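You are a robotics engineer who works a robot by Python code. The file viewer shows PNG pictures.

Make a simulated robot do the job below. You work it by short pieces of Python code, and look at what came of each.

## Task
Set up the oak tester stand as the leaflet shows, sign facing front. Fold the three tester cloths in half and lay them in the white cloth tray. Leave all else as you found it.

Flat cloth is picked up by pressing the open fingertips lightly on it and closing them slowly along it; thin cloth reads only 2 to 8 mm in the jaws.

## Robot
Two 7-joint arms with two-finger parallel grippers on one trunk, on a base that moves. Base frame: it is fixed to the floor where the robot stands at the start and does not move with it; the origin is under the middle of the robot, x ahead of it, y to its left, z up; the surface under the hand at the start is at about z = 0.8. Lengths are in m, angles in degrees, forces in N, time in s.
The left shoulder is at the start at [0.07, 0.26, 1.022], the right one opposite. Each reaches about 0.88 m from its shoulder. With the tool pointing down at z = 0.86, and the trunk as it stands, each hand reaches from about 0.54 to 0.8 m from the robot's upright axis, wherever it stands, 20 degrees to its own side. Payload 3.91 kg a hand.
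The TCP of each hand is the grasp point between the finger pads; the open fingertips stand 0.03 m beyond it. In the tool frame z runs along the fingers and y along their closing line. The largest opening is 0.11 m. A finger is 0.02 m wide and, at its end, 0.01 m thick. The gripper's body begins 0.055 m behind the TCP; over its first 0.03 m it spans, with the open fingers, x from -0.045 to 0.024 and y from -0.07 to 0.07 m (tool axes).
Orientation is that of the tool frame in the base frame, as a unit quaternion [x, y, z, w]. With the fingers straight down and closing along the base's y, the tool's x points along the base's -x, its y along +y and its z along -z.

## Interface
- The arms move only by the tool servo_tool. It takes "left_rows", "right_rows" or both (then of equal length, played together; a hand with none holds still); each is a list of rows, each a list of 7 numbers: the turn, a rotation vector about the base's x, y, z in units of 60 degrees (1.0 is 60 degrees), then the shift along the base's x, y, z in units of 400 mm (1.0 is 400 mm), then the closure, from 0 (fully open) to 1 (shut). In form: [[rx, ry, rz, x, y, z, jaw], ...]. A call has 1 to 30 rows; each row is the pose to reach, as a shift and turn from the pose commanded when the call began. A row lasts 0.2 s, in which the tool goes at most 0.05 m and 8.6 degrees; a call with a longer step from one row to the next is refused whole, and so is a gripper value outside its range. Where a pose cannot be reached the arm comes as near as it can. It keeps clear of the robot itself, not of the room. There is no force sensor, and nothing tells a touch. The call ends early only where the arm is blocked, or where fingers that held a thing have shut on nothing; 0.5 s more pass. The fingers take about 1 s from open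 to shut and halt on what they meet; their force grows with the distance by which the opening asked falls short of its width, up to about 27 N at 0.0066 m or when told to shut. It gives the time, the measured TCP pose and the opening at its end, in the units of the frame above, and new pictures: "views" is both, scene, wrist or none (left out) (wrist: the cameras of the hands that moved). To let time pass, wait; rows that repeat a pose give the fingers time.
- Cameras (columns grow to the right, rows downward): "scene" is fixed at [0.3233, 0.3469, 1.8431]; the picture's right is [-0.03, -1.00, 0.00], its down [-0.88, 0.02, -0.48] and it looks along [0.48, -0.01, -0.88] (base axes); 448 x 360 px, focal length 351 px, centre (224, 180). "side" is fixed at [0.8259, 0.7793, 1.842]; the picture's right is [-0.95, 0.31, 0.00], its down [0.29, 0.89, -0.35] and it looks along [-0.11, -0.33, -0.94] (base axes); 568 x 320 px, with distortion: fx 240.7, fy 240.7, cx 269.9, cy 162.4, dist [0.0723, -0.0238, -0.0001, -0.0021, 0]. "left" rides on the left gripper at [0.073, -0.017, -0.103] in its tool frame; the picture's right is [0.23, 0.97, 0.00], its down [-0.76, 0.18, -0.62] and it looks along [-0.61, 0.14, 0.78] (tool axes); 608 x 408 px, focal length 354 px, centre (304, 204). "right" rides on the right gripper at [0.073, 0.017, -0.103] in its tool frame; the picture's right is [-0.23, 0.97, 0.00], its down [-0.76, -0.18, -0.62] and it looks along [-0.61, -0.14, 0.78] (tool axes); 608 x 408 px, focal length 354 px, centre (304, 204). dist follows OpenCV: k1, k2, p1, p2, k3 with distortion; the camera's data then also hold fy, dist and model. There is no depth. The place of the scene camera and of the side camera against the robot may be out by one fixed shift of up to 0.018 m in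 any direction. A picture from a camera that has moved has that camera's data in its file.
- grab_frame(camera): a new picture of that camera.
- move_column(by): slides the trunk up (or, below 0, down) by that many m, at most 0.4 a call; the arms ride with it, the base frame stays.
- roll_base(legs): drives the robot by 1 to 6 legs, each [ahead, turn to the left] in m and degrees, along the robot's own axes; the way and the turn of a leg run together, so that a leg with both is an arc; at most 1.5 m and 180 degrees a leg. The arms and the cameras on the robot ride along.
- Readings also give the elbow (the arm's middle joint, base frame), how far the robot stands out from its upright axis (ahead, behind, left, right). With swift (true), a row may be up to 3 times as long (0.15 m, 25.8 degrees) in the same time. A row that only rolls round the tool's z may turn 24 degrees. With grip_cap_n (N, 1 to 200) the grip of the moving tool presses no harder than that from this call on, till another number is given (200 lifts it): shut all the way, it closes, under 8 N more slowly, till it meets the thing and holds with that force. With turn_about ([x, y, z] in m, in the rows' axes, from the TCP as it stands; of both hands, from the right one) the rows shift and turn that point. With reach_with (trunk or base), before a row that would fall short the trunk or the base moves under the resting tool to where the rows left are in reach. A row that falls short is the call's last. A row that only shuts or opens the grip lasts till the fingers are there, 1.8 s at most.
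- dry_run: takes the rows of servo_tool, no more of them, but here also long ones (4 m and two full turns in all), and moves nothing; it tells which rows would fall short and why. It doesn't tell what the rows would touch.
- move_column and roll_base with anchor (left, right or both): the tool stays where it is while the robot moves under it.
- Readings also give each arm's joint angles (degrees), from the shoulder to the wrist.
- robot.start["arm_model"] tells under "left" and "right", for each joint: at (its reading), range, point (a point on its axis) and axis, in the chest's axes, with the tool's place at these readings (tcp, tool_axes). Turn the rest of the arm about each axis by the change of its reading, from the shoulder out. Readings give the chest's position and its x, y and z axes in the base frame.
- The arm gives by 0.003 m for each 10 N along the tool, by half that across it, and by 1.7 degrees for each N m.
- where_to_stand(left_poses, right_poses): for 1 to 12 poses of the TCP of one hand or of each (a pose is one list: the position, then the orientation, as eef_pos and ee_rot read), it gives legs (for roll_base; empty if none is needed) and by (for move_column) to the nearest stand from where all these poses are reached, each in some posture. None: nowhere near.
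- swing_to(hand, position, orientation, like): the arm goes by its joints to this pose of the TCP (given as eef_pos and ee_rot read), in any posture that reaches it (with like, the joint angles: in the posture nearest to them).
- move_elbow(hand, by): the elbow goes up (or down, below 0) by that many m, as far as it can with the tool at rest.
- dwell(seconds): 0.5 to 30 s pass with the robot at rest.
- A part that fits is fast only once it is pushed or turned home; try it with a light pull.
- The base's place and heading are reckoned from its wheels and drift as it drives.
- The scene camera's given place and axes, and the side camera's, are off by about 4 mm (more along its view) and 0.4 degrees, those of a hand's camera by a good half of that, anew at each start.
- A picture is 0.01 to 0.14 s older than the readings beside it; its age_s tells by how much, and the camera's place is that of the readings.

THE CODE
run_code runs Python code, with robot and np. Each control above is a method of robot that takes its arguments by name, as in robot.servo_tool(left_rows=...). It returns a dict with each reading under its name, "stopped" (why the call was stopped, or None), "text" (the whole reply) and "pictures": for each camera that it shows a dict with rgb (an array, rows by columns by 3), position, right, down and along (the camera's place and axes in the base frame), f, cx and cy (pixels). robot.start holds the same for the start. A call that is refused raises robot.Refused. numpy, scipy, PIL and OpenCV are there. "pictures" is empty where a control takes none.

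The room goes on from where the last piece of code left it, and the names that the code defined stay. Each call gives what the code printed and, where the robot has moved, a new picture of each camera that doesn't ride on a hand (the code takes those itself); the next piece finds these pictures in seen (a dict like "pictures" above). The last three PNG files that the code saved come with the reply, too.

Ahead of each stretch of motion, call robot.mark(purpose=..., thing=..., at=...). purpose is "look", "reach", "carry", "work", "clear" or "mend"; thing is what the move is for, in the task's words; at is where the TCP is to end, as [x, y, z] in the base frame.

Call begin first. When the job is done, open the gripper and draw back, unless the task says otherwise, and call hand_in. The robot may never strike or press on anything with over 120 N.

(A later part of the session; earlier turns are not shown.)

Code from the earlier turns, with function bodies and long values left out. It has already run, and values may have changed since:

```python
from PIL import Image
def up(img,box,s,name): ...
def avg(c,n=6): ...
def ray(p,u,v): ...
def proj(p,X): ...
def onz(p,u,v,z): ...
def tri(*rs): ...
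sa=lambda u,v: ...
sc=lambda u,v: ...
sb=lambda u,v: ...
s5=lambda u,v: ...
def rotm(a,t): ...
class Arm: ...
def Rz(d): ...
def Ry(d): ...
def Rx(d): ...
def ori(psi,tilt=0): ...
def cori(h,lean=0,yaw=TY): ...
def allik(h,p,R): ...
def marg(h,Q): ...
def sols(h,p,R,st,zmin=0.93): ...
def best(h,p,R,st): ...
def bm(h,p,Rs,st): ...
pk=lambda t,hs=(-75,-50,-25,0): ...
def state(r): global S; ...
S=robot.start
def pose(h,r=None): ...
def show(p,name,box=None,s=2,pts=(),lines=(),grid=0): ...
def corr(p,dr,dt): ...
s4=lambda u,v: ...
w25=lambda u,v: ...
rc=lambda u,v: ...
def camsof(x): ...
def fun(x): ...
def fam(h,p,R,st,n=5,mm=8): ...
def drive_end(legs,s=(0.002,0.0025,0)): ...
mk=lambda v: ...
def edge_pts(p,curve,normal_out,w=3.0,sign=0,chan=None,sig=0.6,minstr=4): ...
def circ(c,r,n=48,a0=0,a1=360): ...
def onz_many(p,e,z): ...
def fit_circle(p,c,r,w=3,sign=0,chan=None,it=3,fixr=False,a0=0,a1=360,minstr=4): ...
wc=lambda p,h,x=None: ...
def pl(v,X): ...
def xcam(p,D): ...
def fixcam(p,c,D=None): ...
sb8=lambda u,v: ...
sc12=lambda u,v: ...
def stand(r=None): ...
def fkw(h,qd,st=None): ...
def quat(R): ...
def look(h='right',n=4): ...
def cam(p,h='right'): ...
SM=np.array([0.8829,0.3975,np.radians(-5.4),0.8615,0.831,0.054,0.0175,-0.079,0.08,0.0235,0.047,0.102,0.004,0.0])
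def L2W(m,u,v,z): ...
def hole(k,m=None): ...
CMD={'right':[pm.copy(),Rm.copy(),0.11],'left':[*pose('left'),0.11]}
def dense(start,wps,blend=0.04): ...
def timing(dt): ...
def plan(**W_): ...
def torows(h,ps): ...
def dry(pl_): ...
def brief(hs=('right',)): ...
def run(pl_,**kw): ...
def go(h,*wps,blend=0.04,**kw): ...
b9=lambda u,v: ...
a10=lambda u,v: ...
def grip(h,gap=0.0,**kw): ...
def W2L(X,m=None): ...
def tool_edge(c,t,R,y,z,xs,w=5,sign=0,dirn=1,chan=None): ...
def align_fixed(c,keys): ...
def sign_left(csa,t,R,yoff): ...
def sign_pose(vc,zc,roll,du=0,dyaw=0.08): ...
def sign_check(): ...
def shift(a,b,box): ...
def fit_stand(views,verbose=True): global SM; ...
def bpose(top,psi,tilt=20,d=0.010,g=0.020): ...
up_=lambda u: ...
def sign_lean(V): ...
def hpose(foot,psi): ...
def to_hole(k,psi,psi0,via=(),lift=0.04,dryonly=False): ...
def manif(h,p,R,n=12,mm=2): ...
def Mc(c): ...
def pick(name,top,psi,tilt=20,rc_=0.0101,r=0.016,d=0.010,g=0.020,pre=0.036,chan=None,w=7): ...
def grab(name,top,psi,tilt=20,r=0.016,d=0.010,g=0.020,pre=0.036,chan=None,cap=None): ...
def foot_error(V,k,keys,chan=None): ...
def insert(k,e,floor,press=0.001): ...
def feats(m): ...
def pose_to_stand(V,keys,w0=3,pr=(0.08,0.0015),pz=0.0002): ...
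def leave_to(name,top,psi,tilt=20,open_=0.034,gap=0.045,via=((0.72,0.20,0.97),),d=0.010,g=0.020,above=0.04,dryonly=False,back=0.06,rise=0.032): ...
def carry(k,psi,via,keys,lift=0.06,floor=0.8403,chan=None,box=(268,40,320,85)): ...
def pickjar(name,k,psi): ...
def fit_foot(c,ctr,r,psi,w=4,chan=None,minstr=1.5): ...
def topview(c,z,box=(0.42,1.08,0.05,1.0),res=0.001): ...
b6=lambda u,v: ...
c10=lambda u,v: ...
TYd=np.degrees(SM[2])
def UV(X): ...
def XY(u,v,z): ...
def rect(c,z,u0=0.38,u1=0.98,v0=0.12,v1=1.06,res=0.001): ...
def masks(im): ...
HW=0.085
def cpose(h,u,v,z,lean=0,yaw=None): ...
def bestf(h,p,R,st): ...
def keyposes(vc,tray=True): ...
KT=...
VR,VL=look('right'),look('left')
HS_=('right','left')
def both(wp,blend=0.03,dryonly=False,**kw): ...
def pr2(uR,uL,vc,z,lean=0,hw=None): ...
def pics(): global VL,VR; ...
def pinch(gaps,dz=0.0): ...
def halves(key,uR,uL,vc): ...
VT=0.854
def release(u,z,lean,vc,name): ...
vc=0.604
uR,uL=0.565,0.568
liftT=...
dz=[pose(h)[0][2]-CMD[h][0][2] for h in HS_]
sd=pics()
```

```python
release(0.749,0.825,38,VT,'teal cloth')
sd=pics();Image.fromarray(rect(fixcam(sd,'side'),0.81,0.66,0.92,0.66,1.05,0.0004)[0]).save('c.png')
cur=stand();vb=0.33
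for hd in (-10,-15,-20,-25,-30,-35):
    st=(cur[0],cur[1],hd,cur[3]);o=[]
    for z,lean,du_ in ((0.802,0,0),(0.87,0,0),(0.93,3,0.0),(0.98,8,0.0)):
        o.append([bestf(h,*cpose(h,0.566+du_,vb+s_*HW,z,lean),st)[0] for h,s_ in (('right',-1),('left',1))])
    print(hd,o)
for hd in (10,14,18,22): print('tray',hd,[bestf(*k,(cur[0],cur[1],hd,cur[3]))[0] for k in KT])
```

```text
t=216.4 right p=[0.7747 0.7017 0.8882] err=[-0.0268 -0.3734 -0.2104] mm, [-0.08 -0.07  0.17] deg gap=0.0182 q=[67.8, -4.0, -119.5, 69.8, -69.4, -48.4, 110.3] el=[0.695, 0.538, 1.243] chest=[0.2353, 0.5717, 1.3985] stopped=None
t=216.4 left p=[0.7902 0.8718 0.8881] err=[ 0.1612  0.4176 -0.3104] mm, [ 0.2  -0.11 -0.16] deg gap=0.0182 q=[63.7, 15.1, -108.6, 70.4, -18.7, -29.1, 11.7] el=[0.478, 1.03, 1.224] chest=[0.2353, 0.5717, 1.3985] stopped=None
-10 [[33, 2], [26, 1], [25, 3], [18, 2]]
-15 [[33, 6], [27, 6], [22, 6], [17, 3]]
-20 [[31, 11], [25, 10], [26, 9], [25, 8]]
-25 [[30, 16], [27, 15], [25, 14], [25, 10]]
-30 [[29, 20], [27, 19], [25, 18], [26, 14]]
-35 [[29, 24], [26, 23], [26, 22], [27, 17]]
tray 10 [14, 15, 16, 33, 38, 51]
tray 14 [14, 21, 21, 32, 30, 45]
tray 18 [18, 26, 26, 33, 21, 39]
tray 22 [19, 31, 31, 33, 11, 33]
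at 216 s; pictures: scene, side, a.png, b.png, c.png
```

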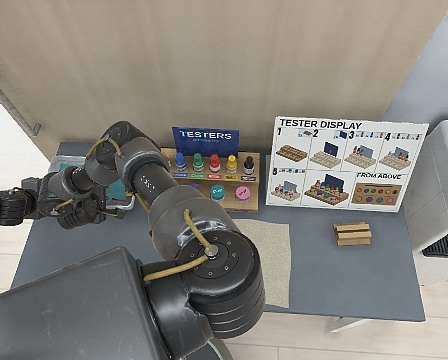

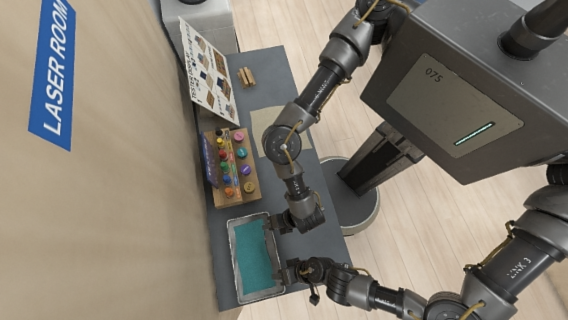

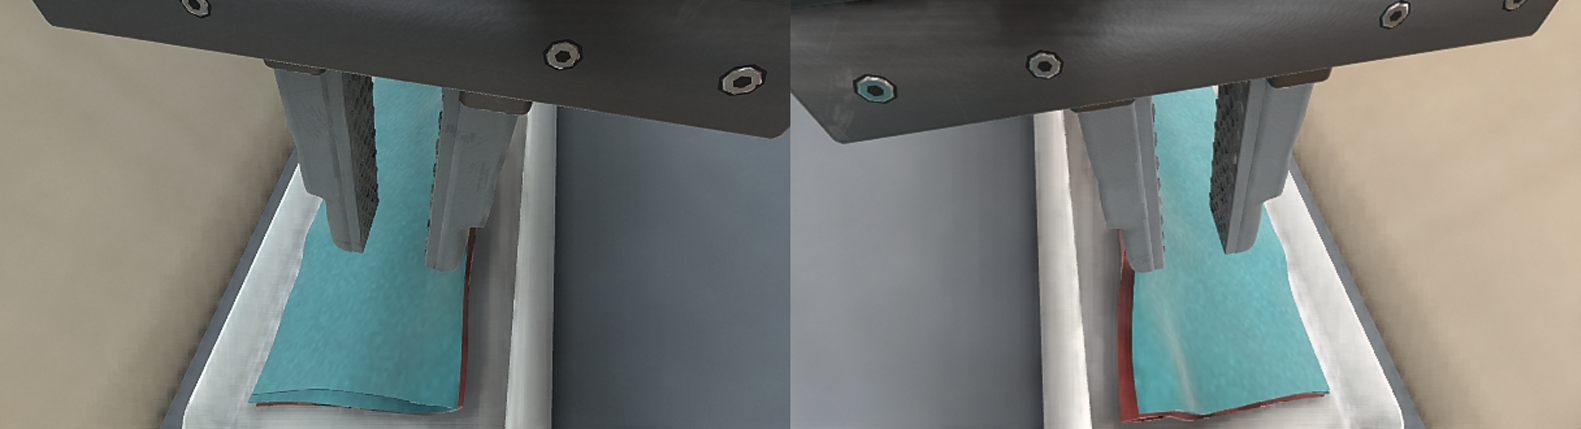

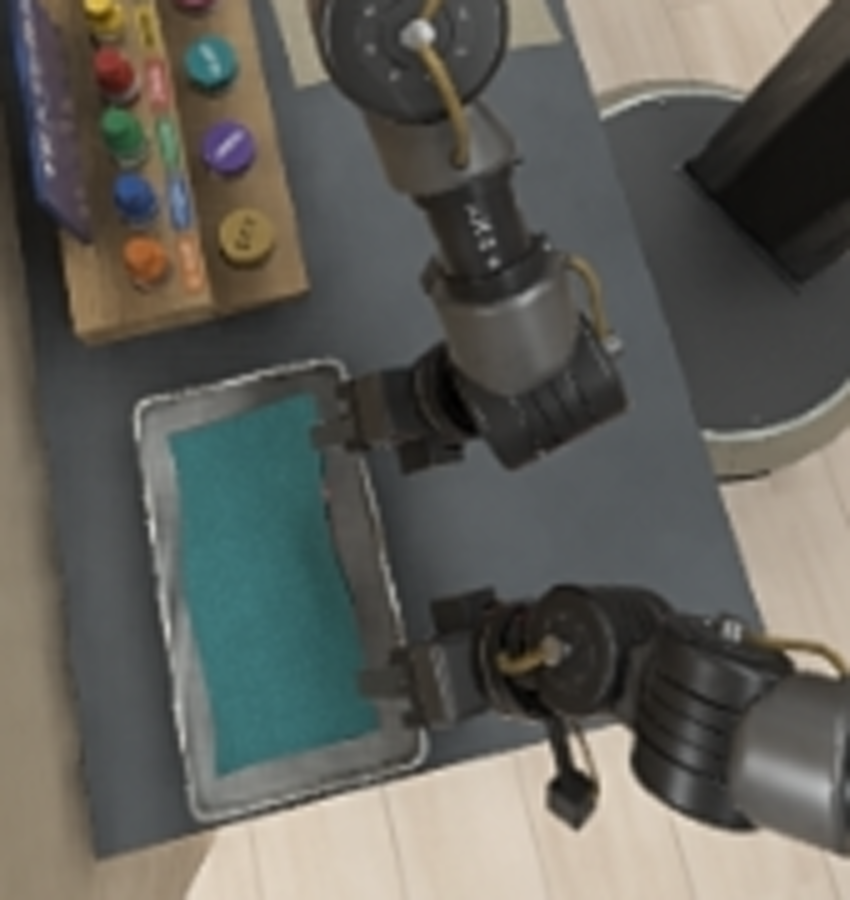

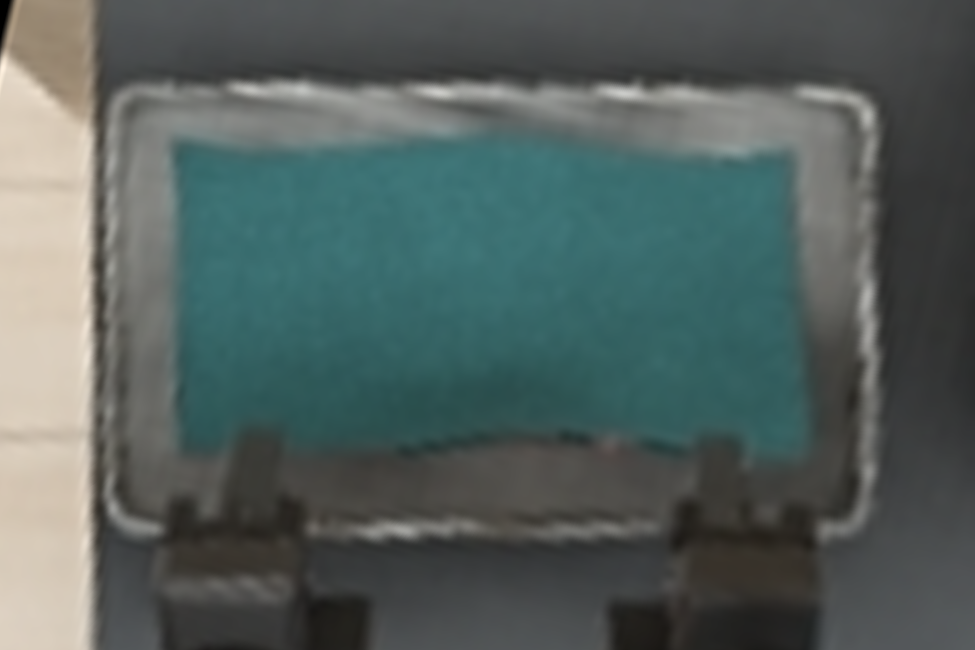

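```python
turn=-50.0
b0=np.array([S['robot x, y, heading'][0],S['robot x, y, heading'][1],0])
def rot_about(p,R,a): return Rz(a)@(p-b0)+b0,Rz(a)@R
tg={h:rot_about(*cpose(h,u_,vb+s_*HW,0.888),-turn) for h,u_,s_ in (('right',0.566,-1),('left',0.569,1))}
print(tg['right'][0],tg['left'][0])
p_=plan(**{h:[(tg[h][0],tg[h][1],0.05,0.04)] for h in HS_})
d=dry(p_)['text'];print(len(p_['right']),d)
for a,b in zip(p_['right'],p_['left']): print(a[0],b[0],round(np.linalg.norm(a[0]-b[0]),3))
assert 'every row' in d
robot.mark(purpose='reach',thing='beige cloth',at=cpose('right',0.566,vb-HW,0.802)[0].tolist())
run(p_)
```

```text
[0.7504 0.596  0.918 ] [0.6326 0.7187 0.918 ]
10 every row is in reach
[0.7738 0.698  0.8895] [0.784  0.8655 0.8895] 0.168
[0.7712 0.6866 0.8927] [0.7671 0.8491 0.8927] 0.163
[0.7683 0.6741 0.8962] [0.7485 0.8311 0.8962] 0.158
[0.7654 0.6616 0.8997] [0.7299 0.8131 0.8997] 0.156
[0.7625 0.649  0.9032] [0.7113 0.795  0.9032] 0.155
[0.7597 0.6365 0.9067] [0.6927 0.777  0.9067] 0.156
[0.7568 0.624  0.9102] [0.6742 0.7589 0.9102] 0.158
[0.7539 0.6114 0.9137] [0.6556 0.7409 0.9137] 0.163
[0.7513 0.6001 0.9169] [0.6387 0.7245 0.9169] 0.168
[0.7504 0.596  0.918 ] [0.6326 0.7187 0.918 ] 0.17
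t=219.1 right p=[0.7502 0.5953 0.9183] err=[-0.1721 -0.6786  0.3   ] mm, [-0.04 -0.11 -0.01] deg gap=0.049 q=[81.2, 18.2, -123.7, 91.0, -53.7, -9.0, 50.1] el=[0.768, 0.409, 1.326] chest=[0.2352, 0.5716, 1.3985] stopped=None
t=219.1 left p=[0.6325 0.7189 0.9175] err=[-0.1438  0.2468 -0.5   ] mm, [ 0.21 -0.09 -0.01] deg gap=0.0513 q=[64.0, -2.7, -96.7, 78.6, -79.5, -24.6, 102.9] el=[0.53, 0.923, 1.23] chest=[0.2352, 0.5716, 1.3985] stopped=None
at 219 s; pictures: scene, side
```

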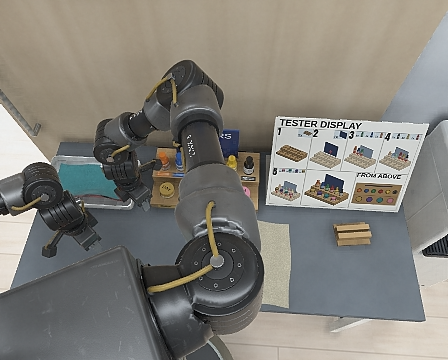

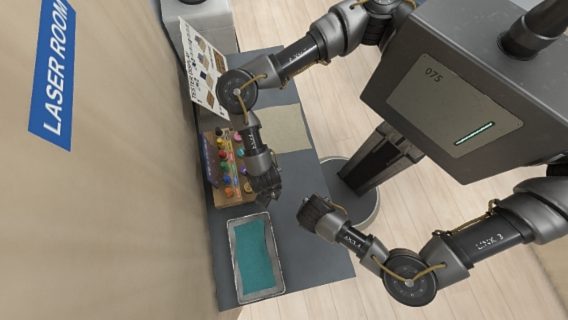

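```python
def turn_base(a):
    old={h:pose(h) for h in HS_};s0=S['robot x, y, heading']
    r=state(robot.roll_base(legs=[[0,a]]));print(r['stopped'],s0,r['robot x, y, heading'],r['time'])
    for h in HS_:
        p,R=pose(h);CMD[h]=[p,R,CMD[h][2]]
    brief(HS_)
turn_base(turn)
pics()
ims=[rect(cam(V_,h),0.8022,0.4,0.78,vb-0.175,vb+0.175,0.0005)[0] for V_,h in ((VL,'left'),(VR,'right'))]
Image.fromarray(np.hstack(ims)).save('c.png')
for h in HS_: p,R=pose(h);print(h,UV(p+0.03*R[:,2]),np.degrees(np.arctan2(-R[1,0],-R[0,0]))-TYd)
```

```text
None [0.236, 0.571, 22.4] [0.234, 0.5714, -29.5] 222.0
t=222.0 right p=[0.5738 0.1828 0.9182] err=[0. 0. 0.] mm, [0. 0. 0.] deg gap=0.049 q=[81.2, 18.2, -123.6, 91.0, -53.8, -9.0, 50.2] el=[0.439, 0.053, 1.325] chest=[0.2363, 0.5721, 1.3985] stopped=None
t=222.0 left p=[0.5979 0.3513 0.9177] err=[0. 0. 0.] mm, [0. 0. 0.] deg gap=0.0513 q=[64.0, -2.7, -96.6, 78.7, -79.6, -24.6, 102.9] el=[0.694, 0.558, 1.23] chest=[0.2363, 0.5721, 1.3985] stopped=None
right [0.555  0.2337 0.8882] 88.19690663581987
left [0.564  0.4038 0.8877] -91.72689333057977
at 222 s; pictures: scene, side, a.png, b.png, c.png
```

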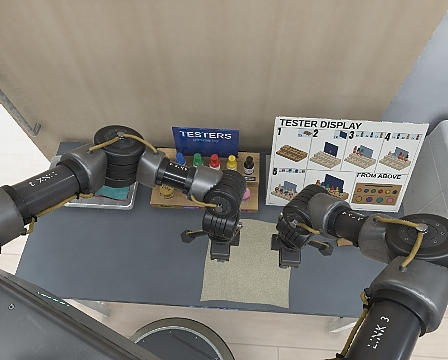

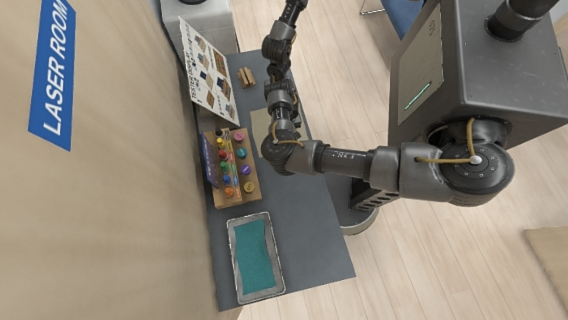

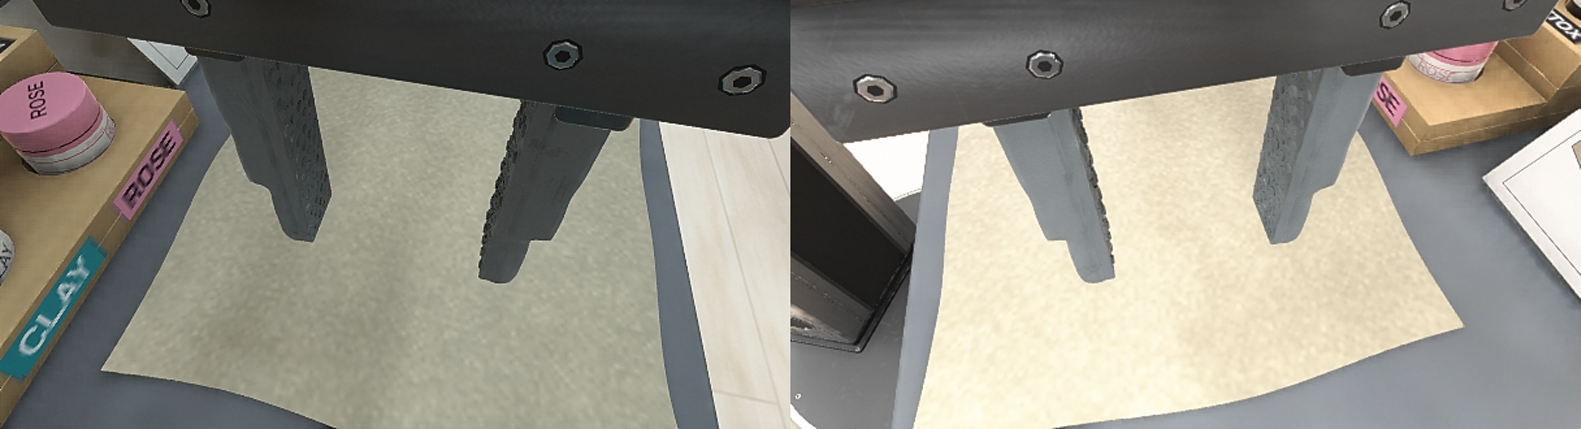

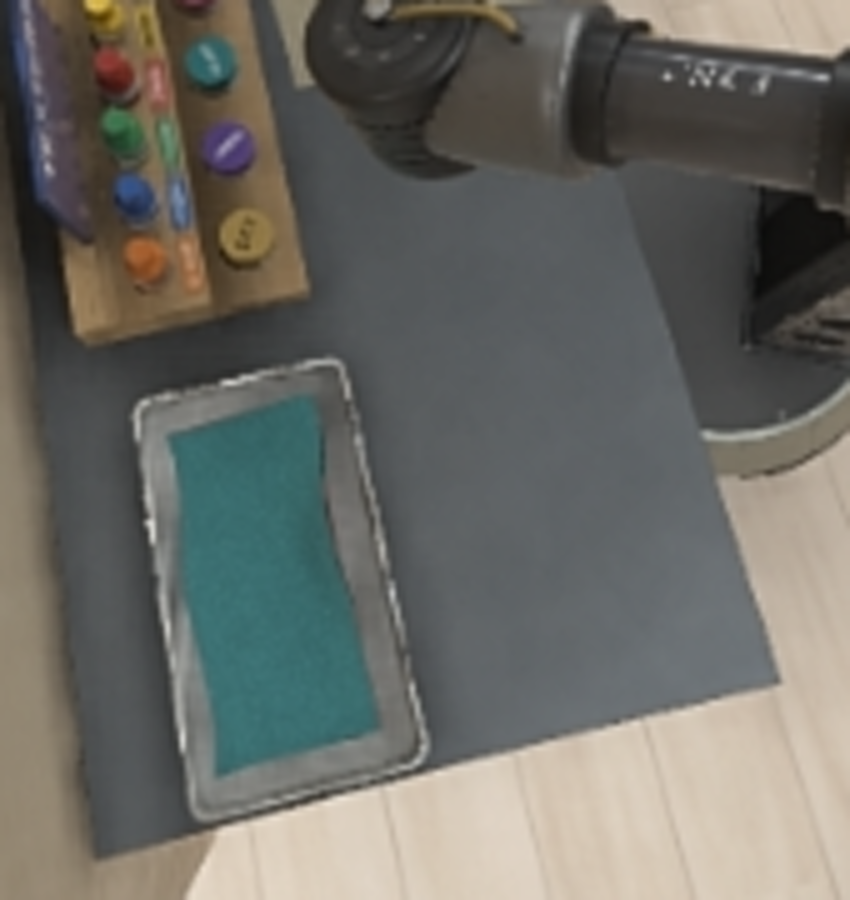

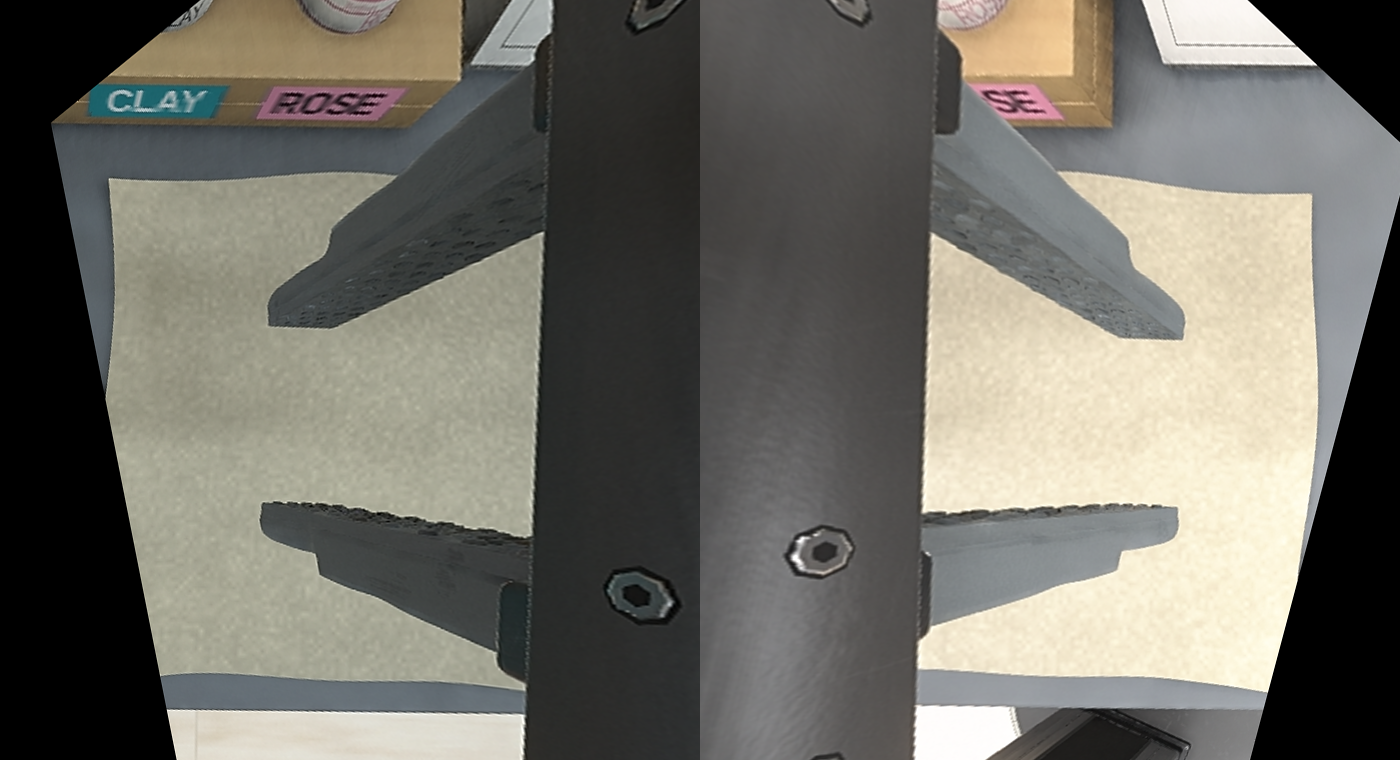

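```python
uR,uL,vc=0.561,0.567,0.325
robot.mark(purpose='reach',thing='beige cloth',at=cpose('right',uR,vc-HW,0.802)[0].tolist())
both([(pr2(uR,uL,vc,0.83),0.05,0.03),(pr2(uR,uL,vc,0.812),0.05,0.02),(pr2(uR,uL,vc,0.7997),0.05,0.006)],blend=0.008)
dz=[pose(h)[0][2]-CMD[h][0][2] for h in HS_];print(dz);assert all(0.0004<d<0.004 for d in dz)
robot.mark(purpose='work',thing='beige cloth',at=CMD['right'][0].tolist())
pinch([0.046,0.042,0.038,0.034,0.030,0.026,0.022,0.018,0.014,0.010,0.005,0.0,0.0],float(np.mean(dz))-0.0019)
pics()
ims=[rect(cam(V_,h),0.8022,0.42,0.72,vc-0.175,vc+0.175,0.0005)[0] for V_,h in ((VL,'left'),(VR,'right'))]
Image.fromarray(np.hstack(ims)).save('c.png')
```

```text
7 every row is in reach
t=224.1 right p=[0.5804 0.1886 0.8313] err=[0.0633 0.1053 1.6   ] mm, [-0.16  0.01 -0.02] deg gap=0.049 q=[69.8, 13.7, -123.0, 74.1, -48.9, -9.5, 38.9] el=[0.44, 0.086, 1.254] chest=[0.2348, 0.5719, 1.3984] stopped=None
t=224.1 left p=[0.6005 0.3568 0.8313] err=[-1.1244 -0.4633  1.6   ] mm, [ 0.15 -0.17 -0.02] deg gap=0.0486 q=[57.7, -4.4, -103.9, 64.5, -65.8, -24.4, 91.7] el=[0.668, 0.561, 1.192] chest=[0.2348, 0.5719, 1.3984] stopped=None
[np.float64(0.0016000000000000458), np.float64(0.0016000000000000458)]
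t=229.8 right p=[0.5799 0.1891 0.8313] err=[-0.4367  0.6053  1.9   ] mm, [-0.16  0.01 -0.02] deg gap=0.0023 q=[69.7, 13.8, -122.9, 74.2, -48.9, -9.6, 38.8] el=[0.439, 0.086, 1.253] chest=[0.2347, 0.5721, 1.3984] stopped=None
t=229.8 left p=[0.6011 0.3568 0.8312] err=[-0.5244 -0.4633  1.8   ] mm, [-0.08  0.08  0.06] deg gap=0.0023 q=[57.6, -4.2, -103.6, 64.5, -65.6, -24.2, 91.3] el=[0.669, 0.562, 1.192] chest=[0.2347, 0.5721, 1.3984] stopped=None
at 230 s; pictures: scene, side, a.png, b.png, c.png
```

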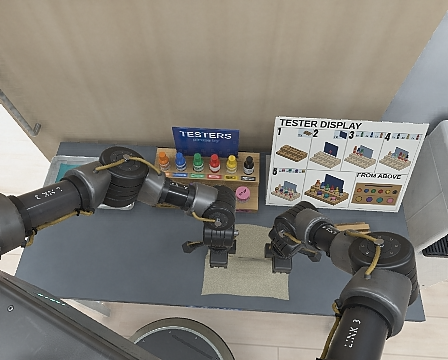

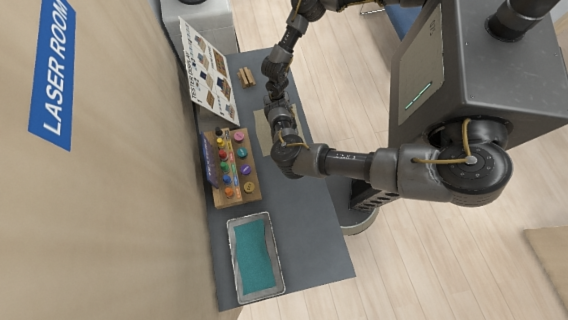

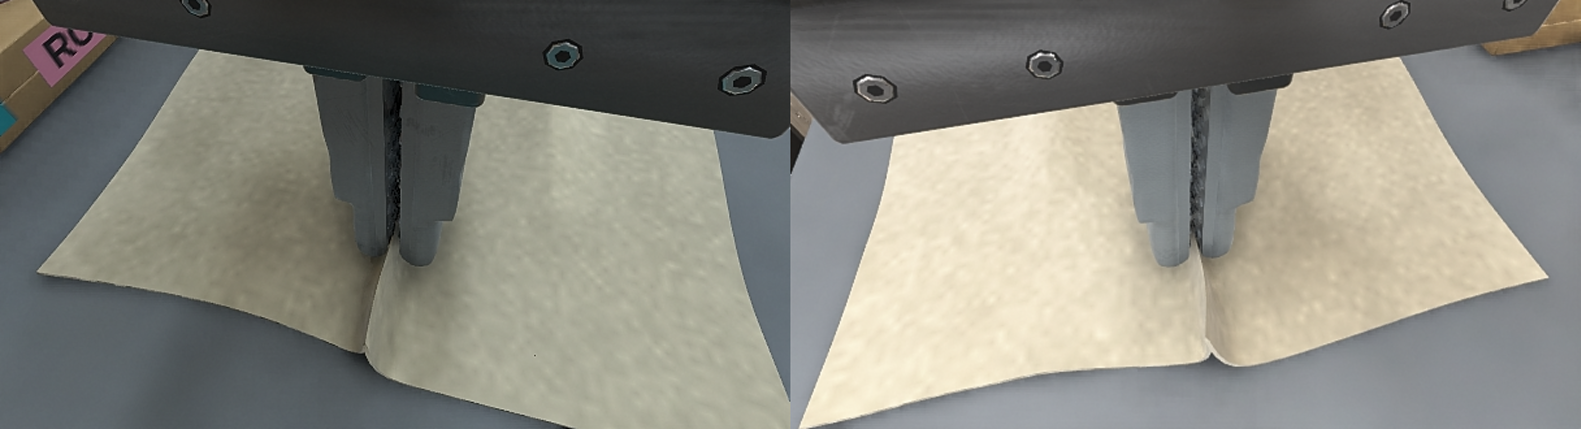

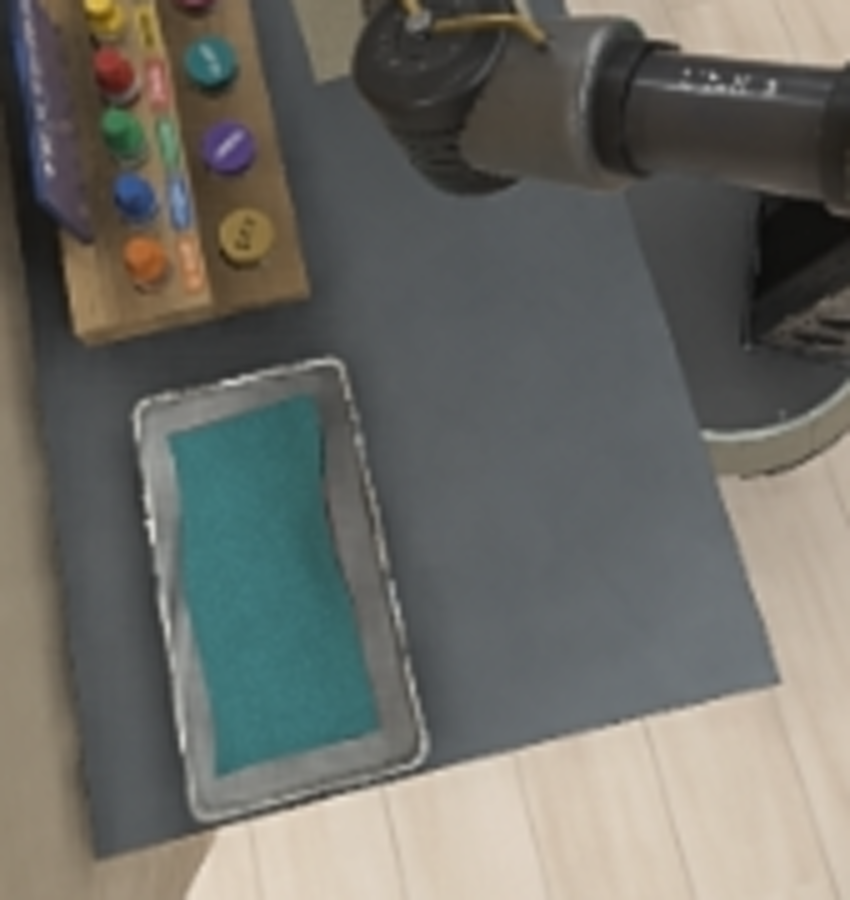

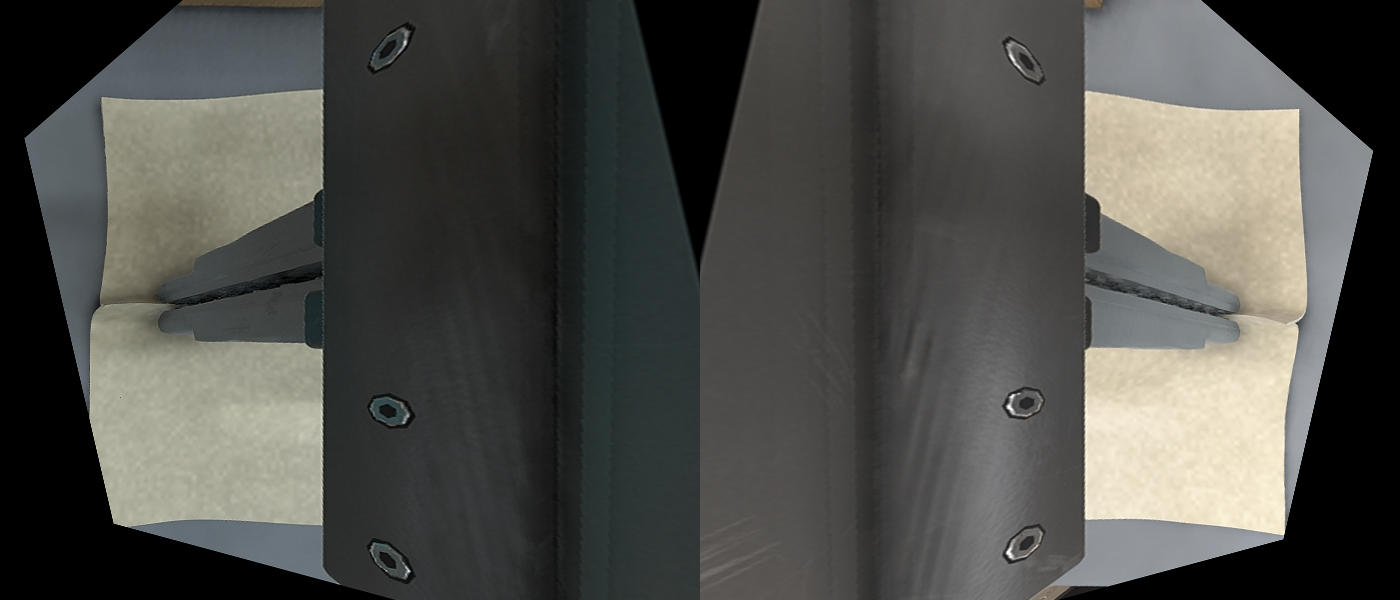

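```python
robot.mark(purpose='carry',thing='beige cloth',at=cpose('right',0.749,VT-HW,0.83,38)[0].tolist())
both([(pr2(uR,uL,vc,0.83),0,0.015),(pr2(uR+0.004,uL+0.002,vc,0.925,4),0,0.028),(pr2(uR+0.012,uL+0.008,vc+0.01,0.985,10),0,0.028)],blend=0.03)
pics()
assert all(S[h+'_finger_gap']>0.0012 for h in HS_)
```

```text
10 every row is in reach
t=232.3 right p=[0.5879 0.198  1.014 ] err=[-0.1004  0.1575 -0.5442] mm, [ 0.06  0.17 -0.03] deg gap=0.0023 q=[87.9, 23.4, -114.9, 107.2, -60.4, -17.5, 57.1] el=[0.422, 0.027, 1.376] chest=[0.2355, 0.5712, 1.4022] stopped=None
t=232.3 left p=[0.6048 0.367  1.0144] err=[-0.5043  0.0287 -0.1442] mm, [0.28 0.08 0.15] deg gap=0.0023 q=[89.7, -8.2, -117.5, 101.1, -70.1, -12.6, 133.3] el=[0.707, 0.514, 1.386] chest=[0.2355, 0.5712, 1.4022] stopped=None
at 233 s; pictures: scene, side, a.png, b.png
```

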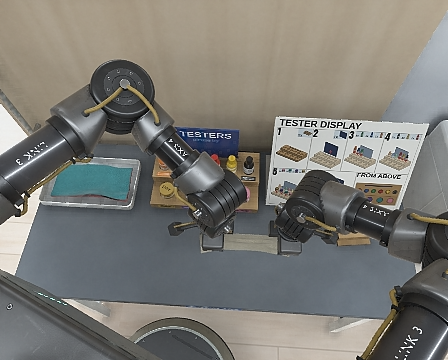

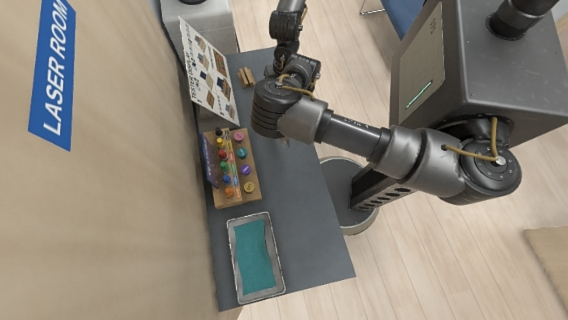

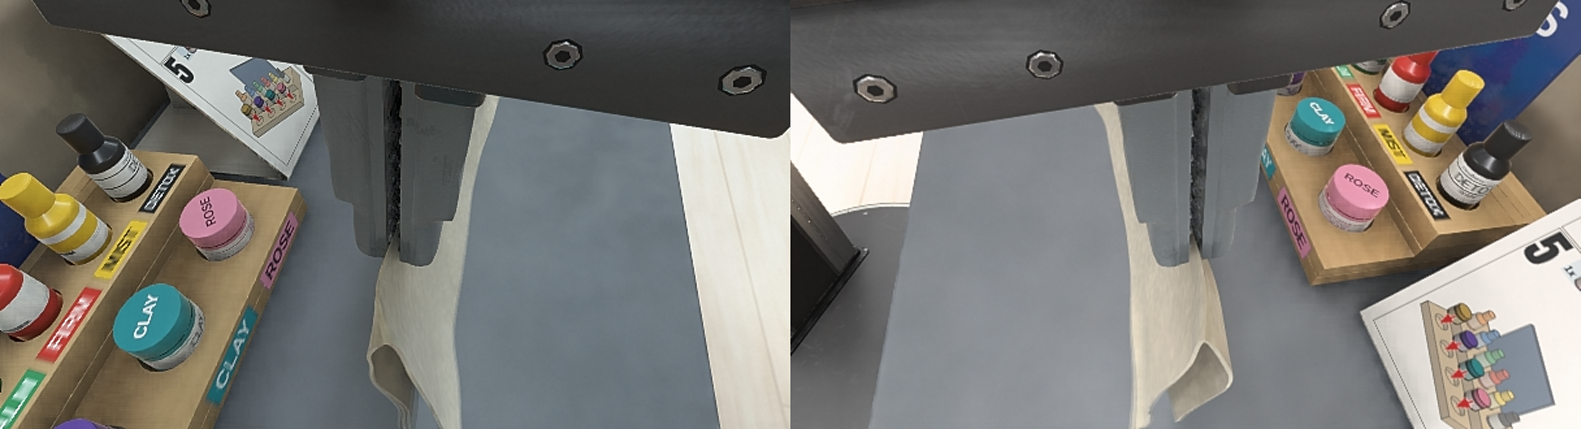

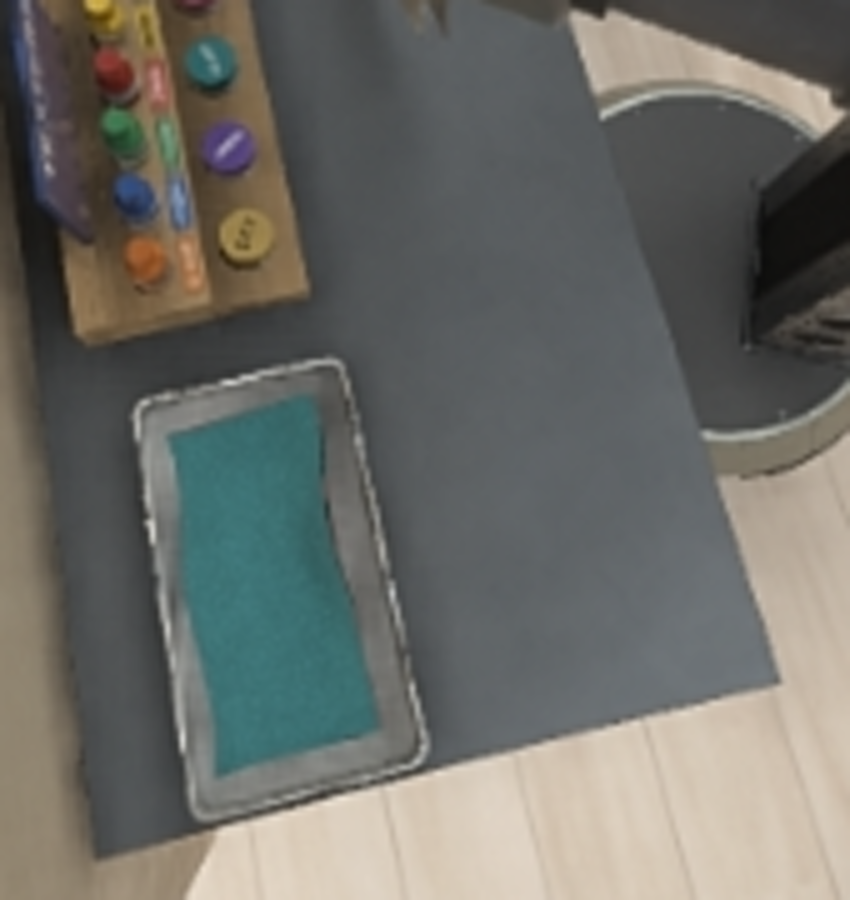

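```python
turn_base(47.0)
pics()
for h in HS_: p,R=pose(h);print(h,UV(p+0.03*R[:,2]),np.degrees(np.arctan2(-R[1,0],-R[0,0]))-TYd,S[h+'_finger_gap'])
rim=lambda du=0,dv=0:[XY(u+du,v+dv,0.828) for u,v in ((0.706,0.706),(0.878,0.706),(0.878,1.003),(0.706,1.003),(0.706,0.706))]
def dl(L,n=12): return np.vstack([np.linspace(a,b,n) for a,b in zip(L[:-1],L[1:])])
def vis(c,L): L=dl(L);return L[((L-c['position'])@c['along'])>0.05]
cr,cl=cam(VR),cam(VL,'left')
show(cr,'b.png',(0,0,608,330),2,pts=vis(cr,rim()));show(cl,'c.png',(0,0,608,330),2,pts=vis(cl,rim()),lines=[feats(SM)['j0'][0]])
```

```text
None [0.2339, 0.5714, -29.4] [0.2364, 0.5692, 19.9] 236.2
t=236.2 right p=[0.749  0.5886 1.0141] err=[0. 0. 0.] mm, [0. 0. 0.] deg gap=0.0023 q=[87.9, 23.4, -114.8, 107.2, -60.4, -17.5, 57.1] el=[0.767, 0.351, 1.376] chest=[0.2359, 0.5706, 1.4022] stopped=None
t=236.2 left p=[0.6335 0.713  1.0144] err=[0. 0. 0.] mm, [0. 0. 0.] deg gap=0.0023 q=[89.6, -8.1, -117.4, 101.0, -70.2, -12.6, 133.2] el=[0.591, 0.888, 1.386] chest=[0.2359, 0.5706, 1.4022] stopped=None
right [0.6963 0.6576 0.9845] 138.58734197000126 0.0023
left [0.57   0.7712 0.9849] -41.24958225029398 0.0023
at 236 s; pictures: scene, side, a.png, b.png, c.png
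```

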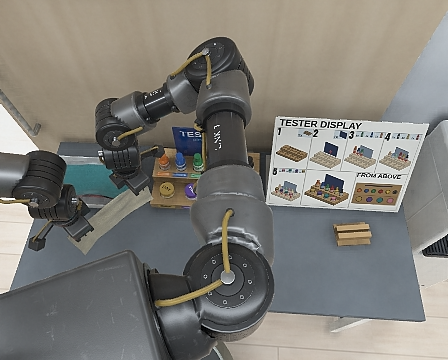

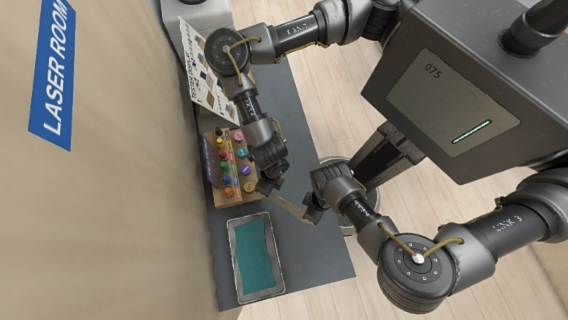

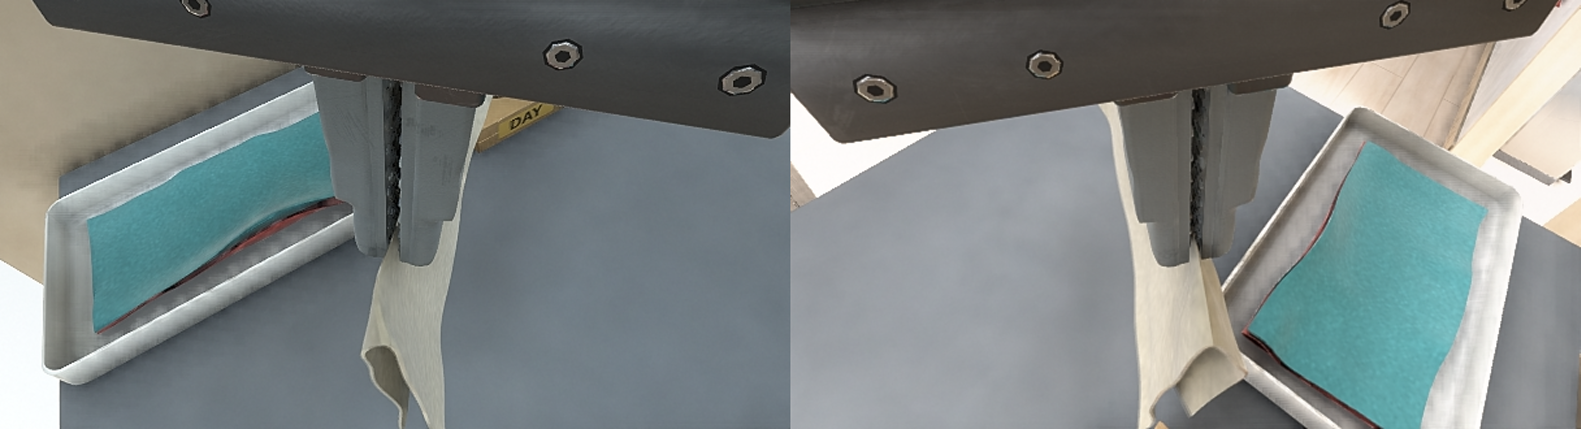

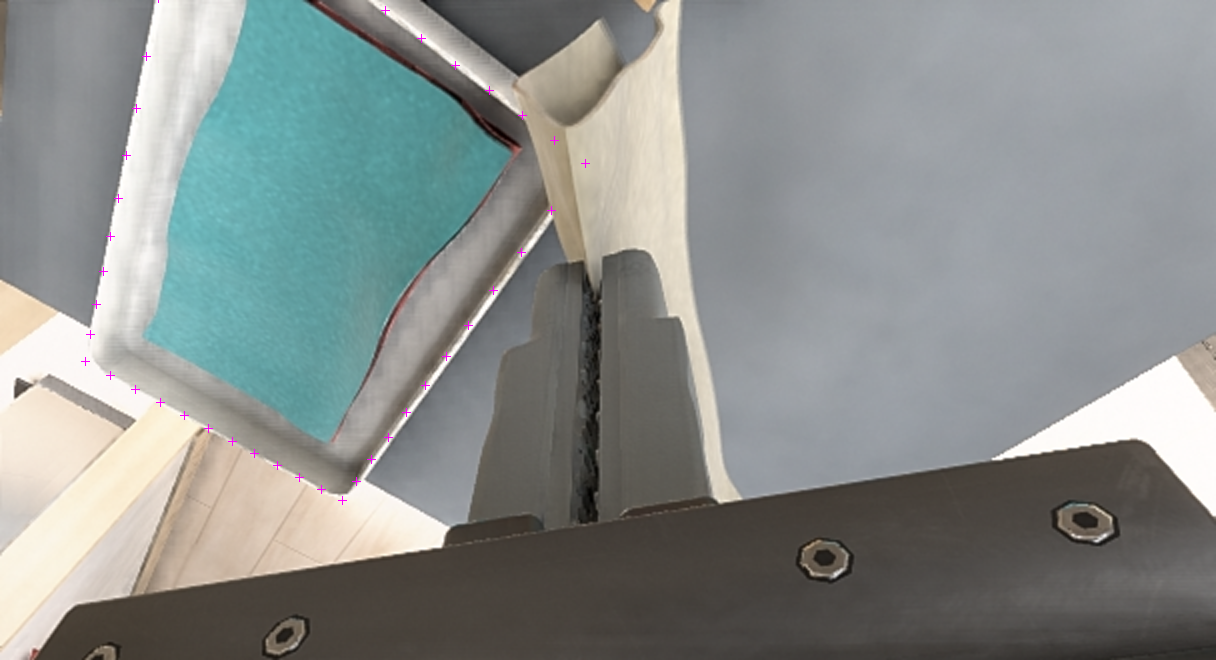

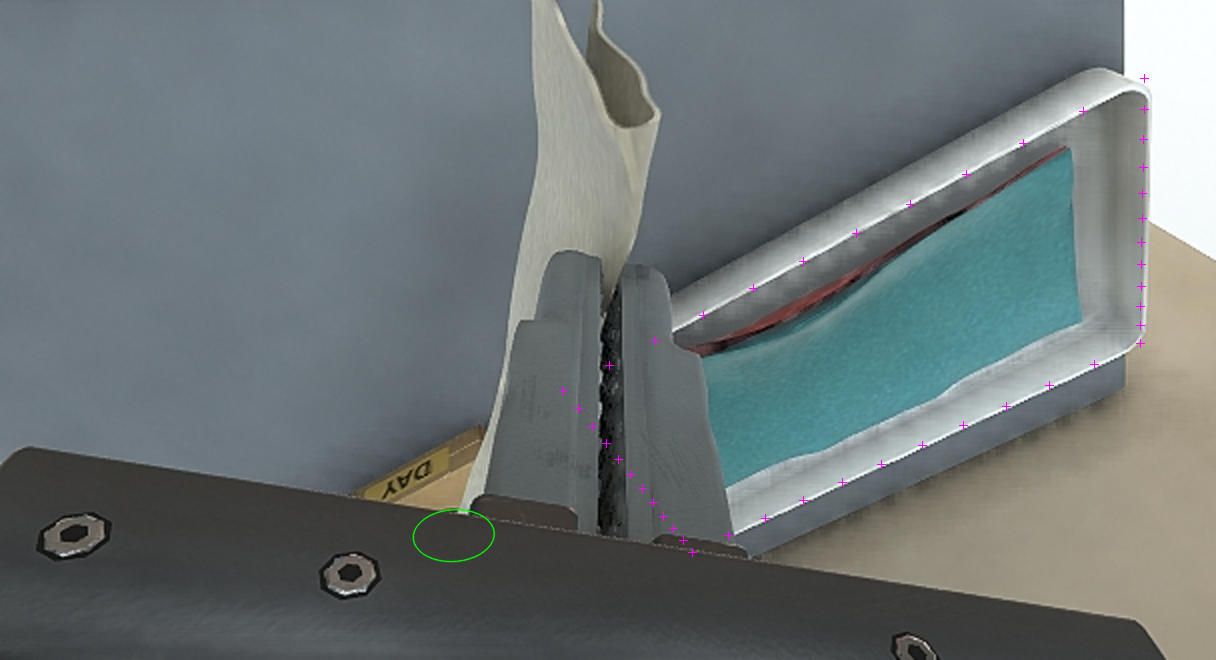

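```python
def pairw(uc,vc_,yaw,z,lean,speed):
    o={}
    for h,s_ in (('right',-1),('left',1)):
        u=uc-s_*HW*np.sin(np.radians(yaw));v=vc_+s_*HW*np.cos(np.radians(yaw))
        o[h]=(*cpose(h,u,v,z,lean,TYd+yaw),0,speed)
    return o
ws=[pairw(0.675,0.765,33,0.982,15,0.033),pairw(0.725,0.815,16,0.975,21,0.033),pairw(0.79,VT,0,0.966,28,0.033),pairw(0.861,VT,0,0.952,35,0.022),pairw(0.863,VT,0,0.931,35,0.012)]
p_=plan(blend=0.03,**{h:[w[h] for w in ws] for h in HS_});d=dry(p_)['text'];print(len(p_['right']),d)
print([round(float(np.linalg.norm(a[0]-b[0])),3) for a,b in zip(p_['right'],p_['left'])])
assert 'every row' in d
run(p_);pics();
```

```text
15 every row is in reach
[0.169, 0.168, 0.169, 0.169, 0.168, 0.169, 0.169, 0.168, 0.171, 0.17, 0.17, 0.17, 0.17, 0.17, 0.17]
t=240.7 right p=[0.9118 0.6908 0.9552] err=[ 0.1807  1.107  -0.3746] mm, [0.07 0.08 0.09] deg gap=0.0023 q=[77.1, -1.8, -119.0, 53.9, -55.9, -29.3, 84.2] el=[0.719, 0.507, 1.303] chest=[0.2356, 0.5717, 1.4017] stopped=None
t=240.7 left p=[0.9262 0.8597 0.9555] err=[-0.7314  0.6979 -0.0746] mm, [ 0.15 -0.    0.12] deg gap=0.0023 q=[74.7, -4.3, -124.6, 34.2, -25.7, 0.9, 28.9] el=[0.57, 0.908, 1.286] chest=[0.2356, 0.5717, 1.4017] stopped=None
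at 241 s; pictures: scene, side, a.png, b.png
```

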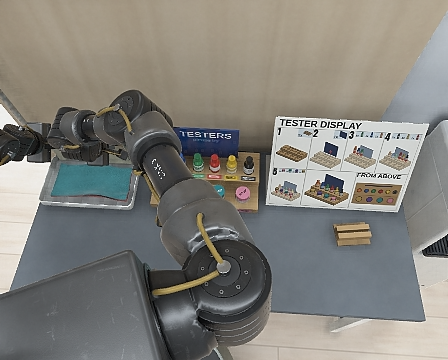

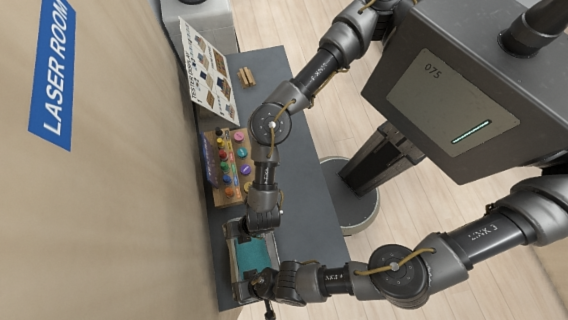

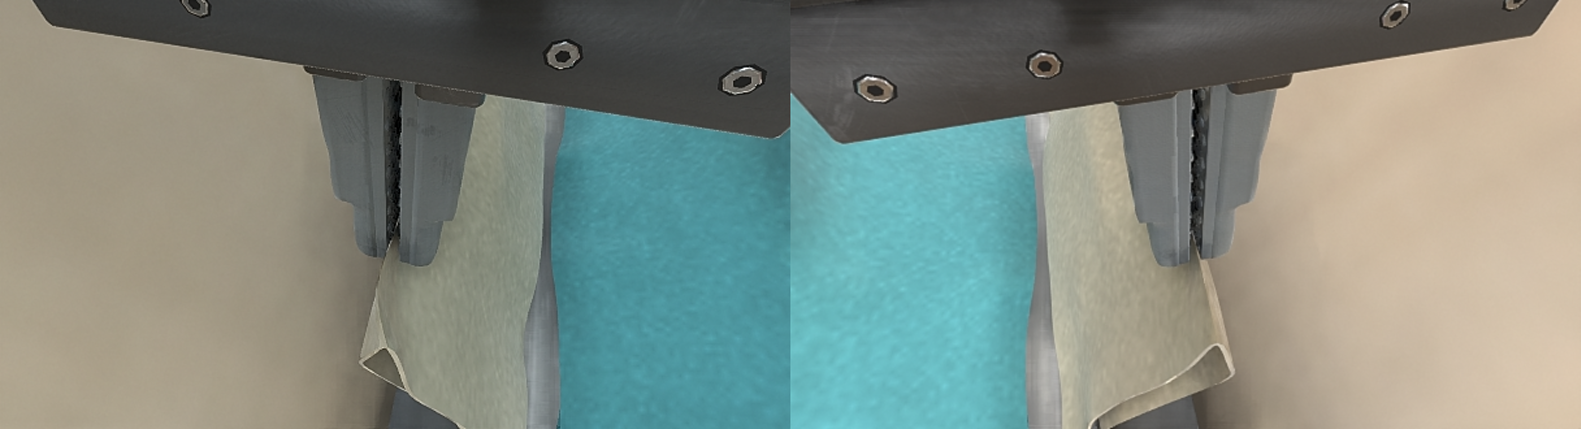

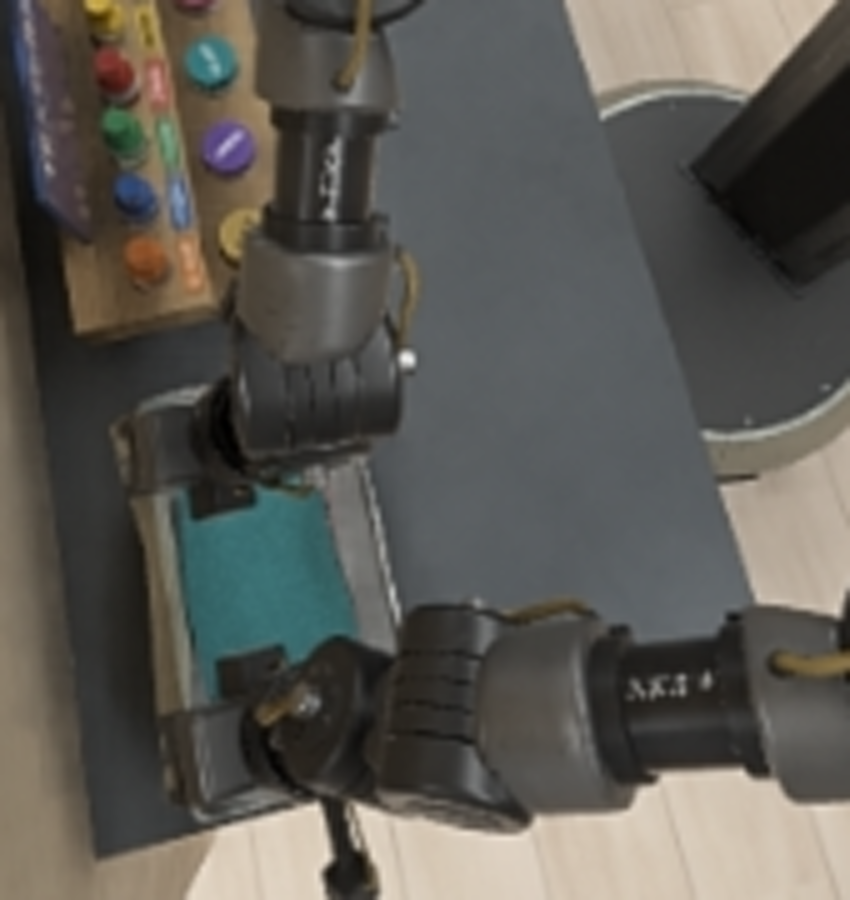

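```python
both([(pr2(0.839,0.839,VT,0.912,35),0,0.012),(pr2(0.775,0.775,VT,0.845,38),0,0.014),(pr2(0.749,0.749,VT,0.830,38),0,0.01)],blend=0.02)
sd=pics()
Image.fromarray(rect(fixcam(sd,'side'),0.81,0.66,0.92,0.66,1.05,0.0004)[0]).save('c.png')
print(S['text'][:1500])
```

```text
14 every row is in reach
t=244.2 right p=[0.7962 0.7016 0.8538] err=[-0.6253  1.5252  0.1597] mm, [-0.13 -0.02  0.06] deg gap=0.0023 q=[64.0, -8.1, -122.6, 55.7, -56.0, -44.5, 95.1] el=[0.669, 0.532, 1.224] chest=[0.2357, 0.5716, 1.4015] stopped=None
t=244.2 left p=[0.8114 0.8704 0.8535] err=[-0.7373  1.0162 -0.1403] mm, [ 0.16 -0.01 -0.26] deg gap=0.0023 q=[64.9, 11.2, -121.7, 60.7, -11.6, -22.3, 20.9] el=[0.514, 0.996, 1.227] chest=[0.2357, 0.5716, 1.4015] stopped=None
time: 244.2
left_eef_pos: [0.8114, 0.8704, 0.8535]
left_ee_rot: [0.7, 0.636, 0.22, 0.24]
left_finger_gap: 0.0023
left_joint angles: [64.9, 11.2, -121.7, 60.7, -11.6, -22.3, 20.9]
left_elbow: [0.514, 0.996, 1.227]
right_eef_pos: [0.7962, 0.7016, 0.8538]
right_ee_rot: [-0.638, 0.697, -0.241, 0.219]
right_finger_gap: 0.0023
right_joint angles: [64.0, -8.1, -122.6, 55.7, -56.0, -44.5, 95.1]
right_elbow: [0.669, 0.532, 1.224]
left joints allow a turn about the tool's z of: [210.0, -270.0]
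right joints allow a turn about the tool's z of: [230.0, -280.0]
trunk travel left (down, up): [-0.912, 0.028]
robot x, y, heading: [0.2364, 0.5692, 19.8]
stands out: [0.67, 0.28, 0.39, 0.32]
chest position: [0.2357, 0.5716, 1.4015]
chest axes: [[0.943, 0.3327, -0.0004], [-0.3327, 0.943, 0.0001], [0.0004, 0.0, 1.0]]
at 244 s; pictures: scene, side, a.png, b.png, c.png
```

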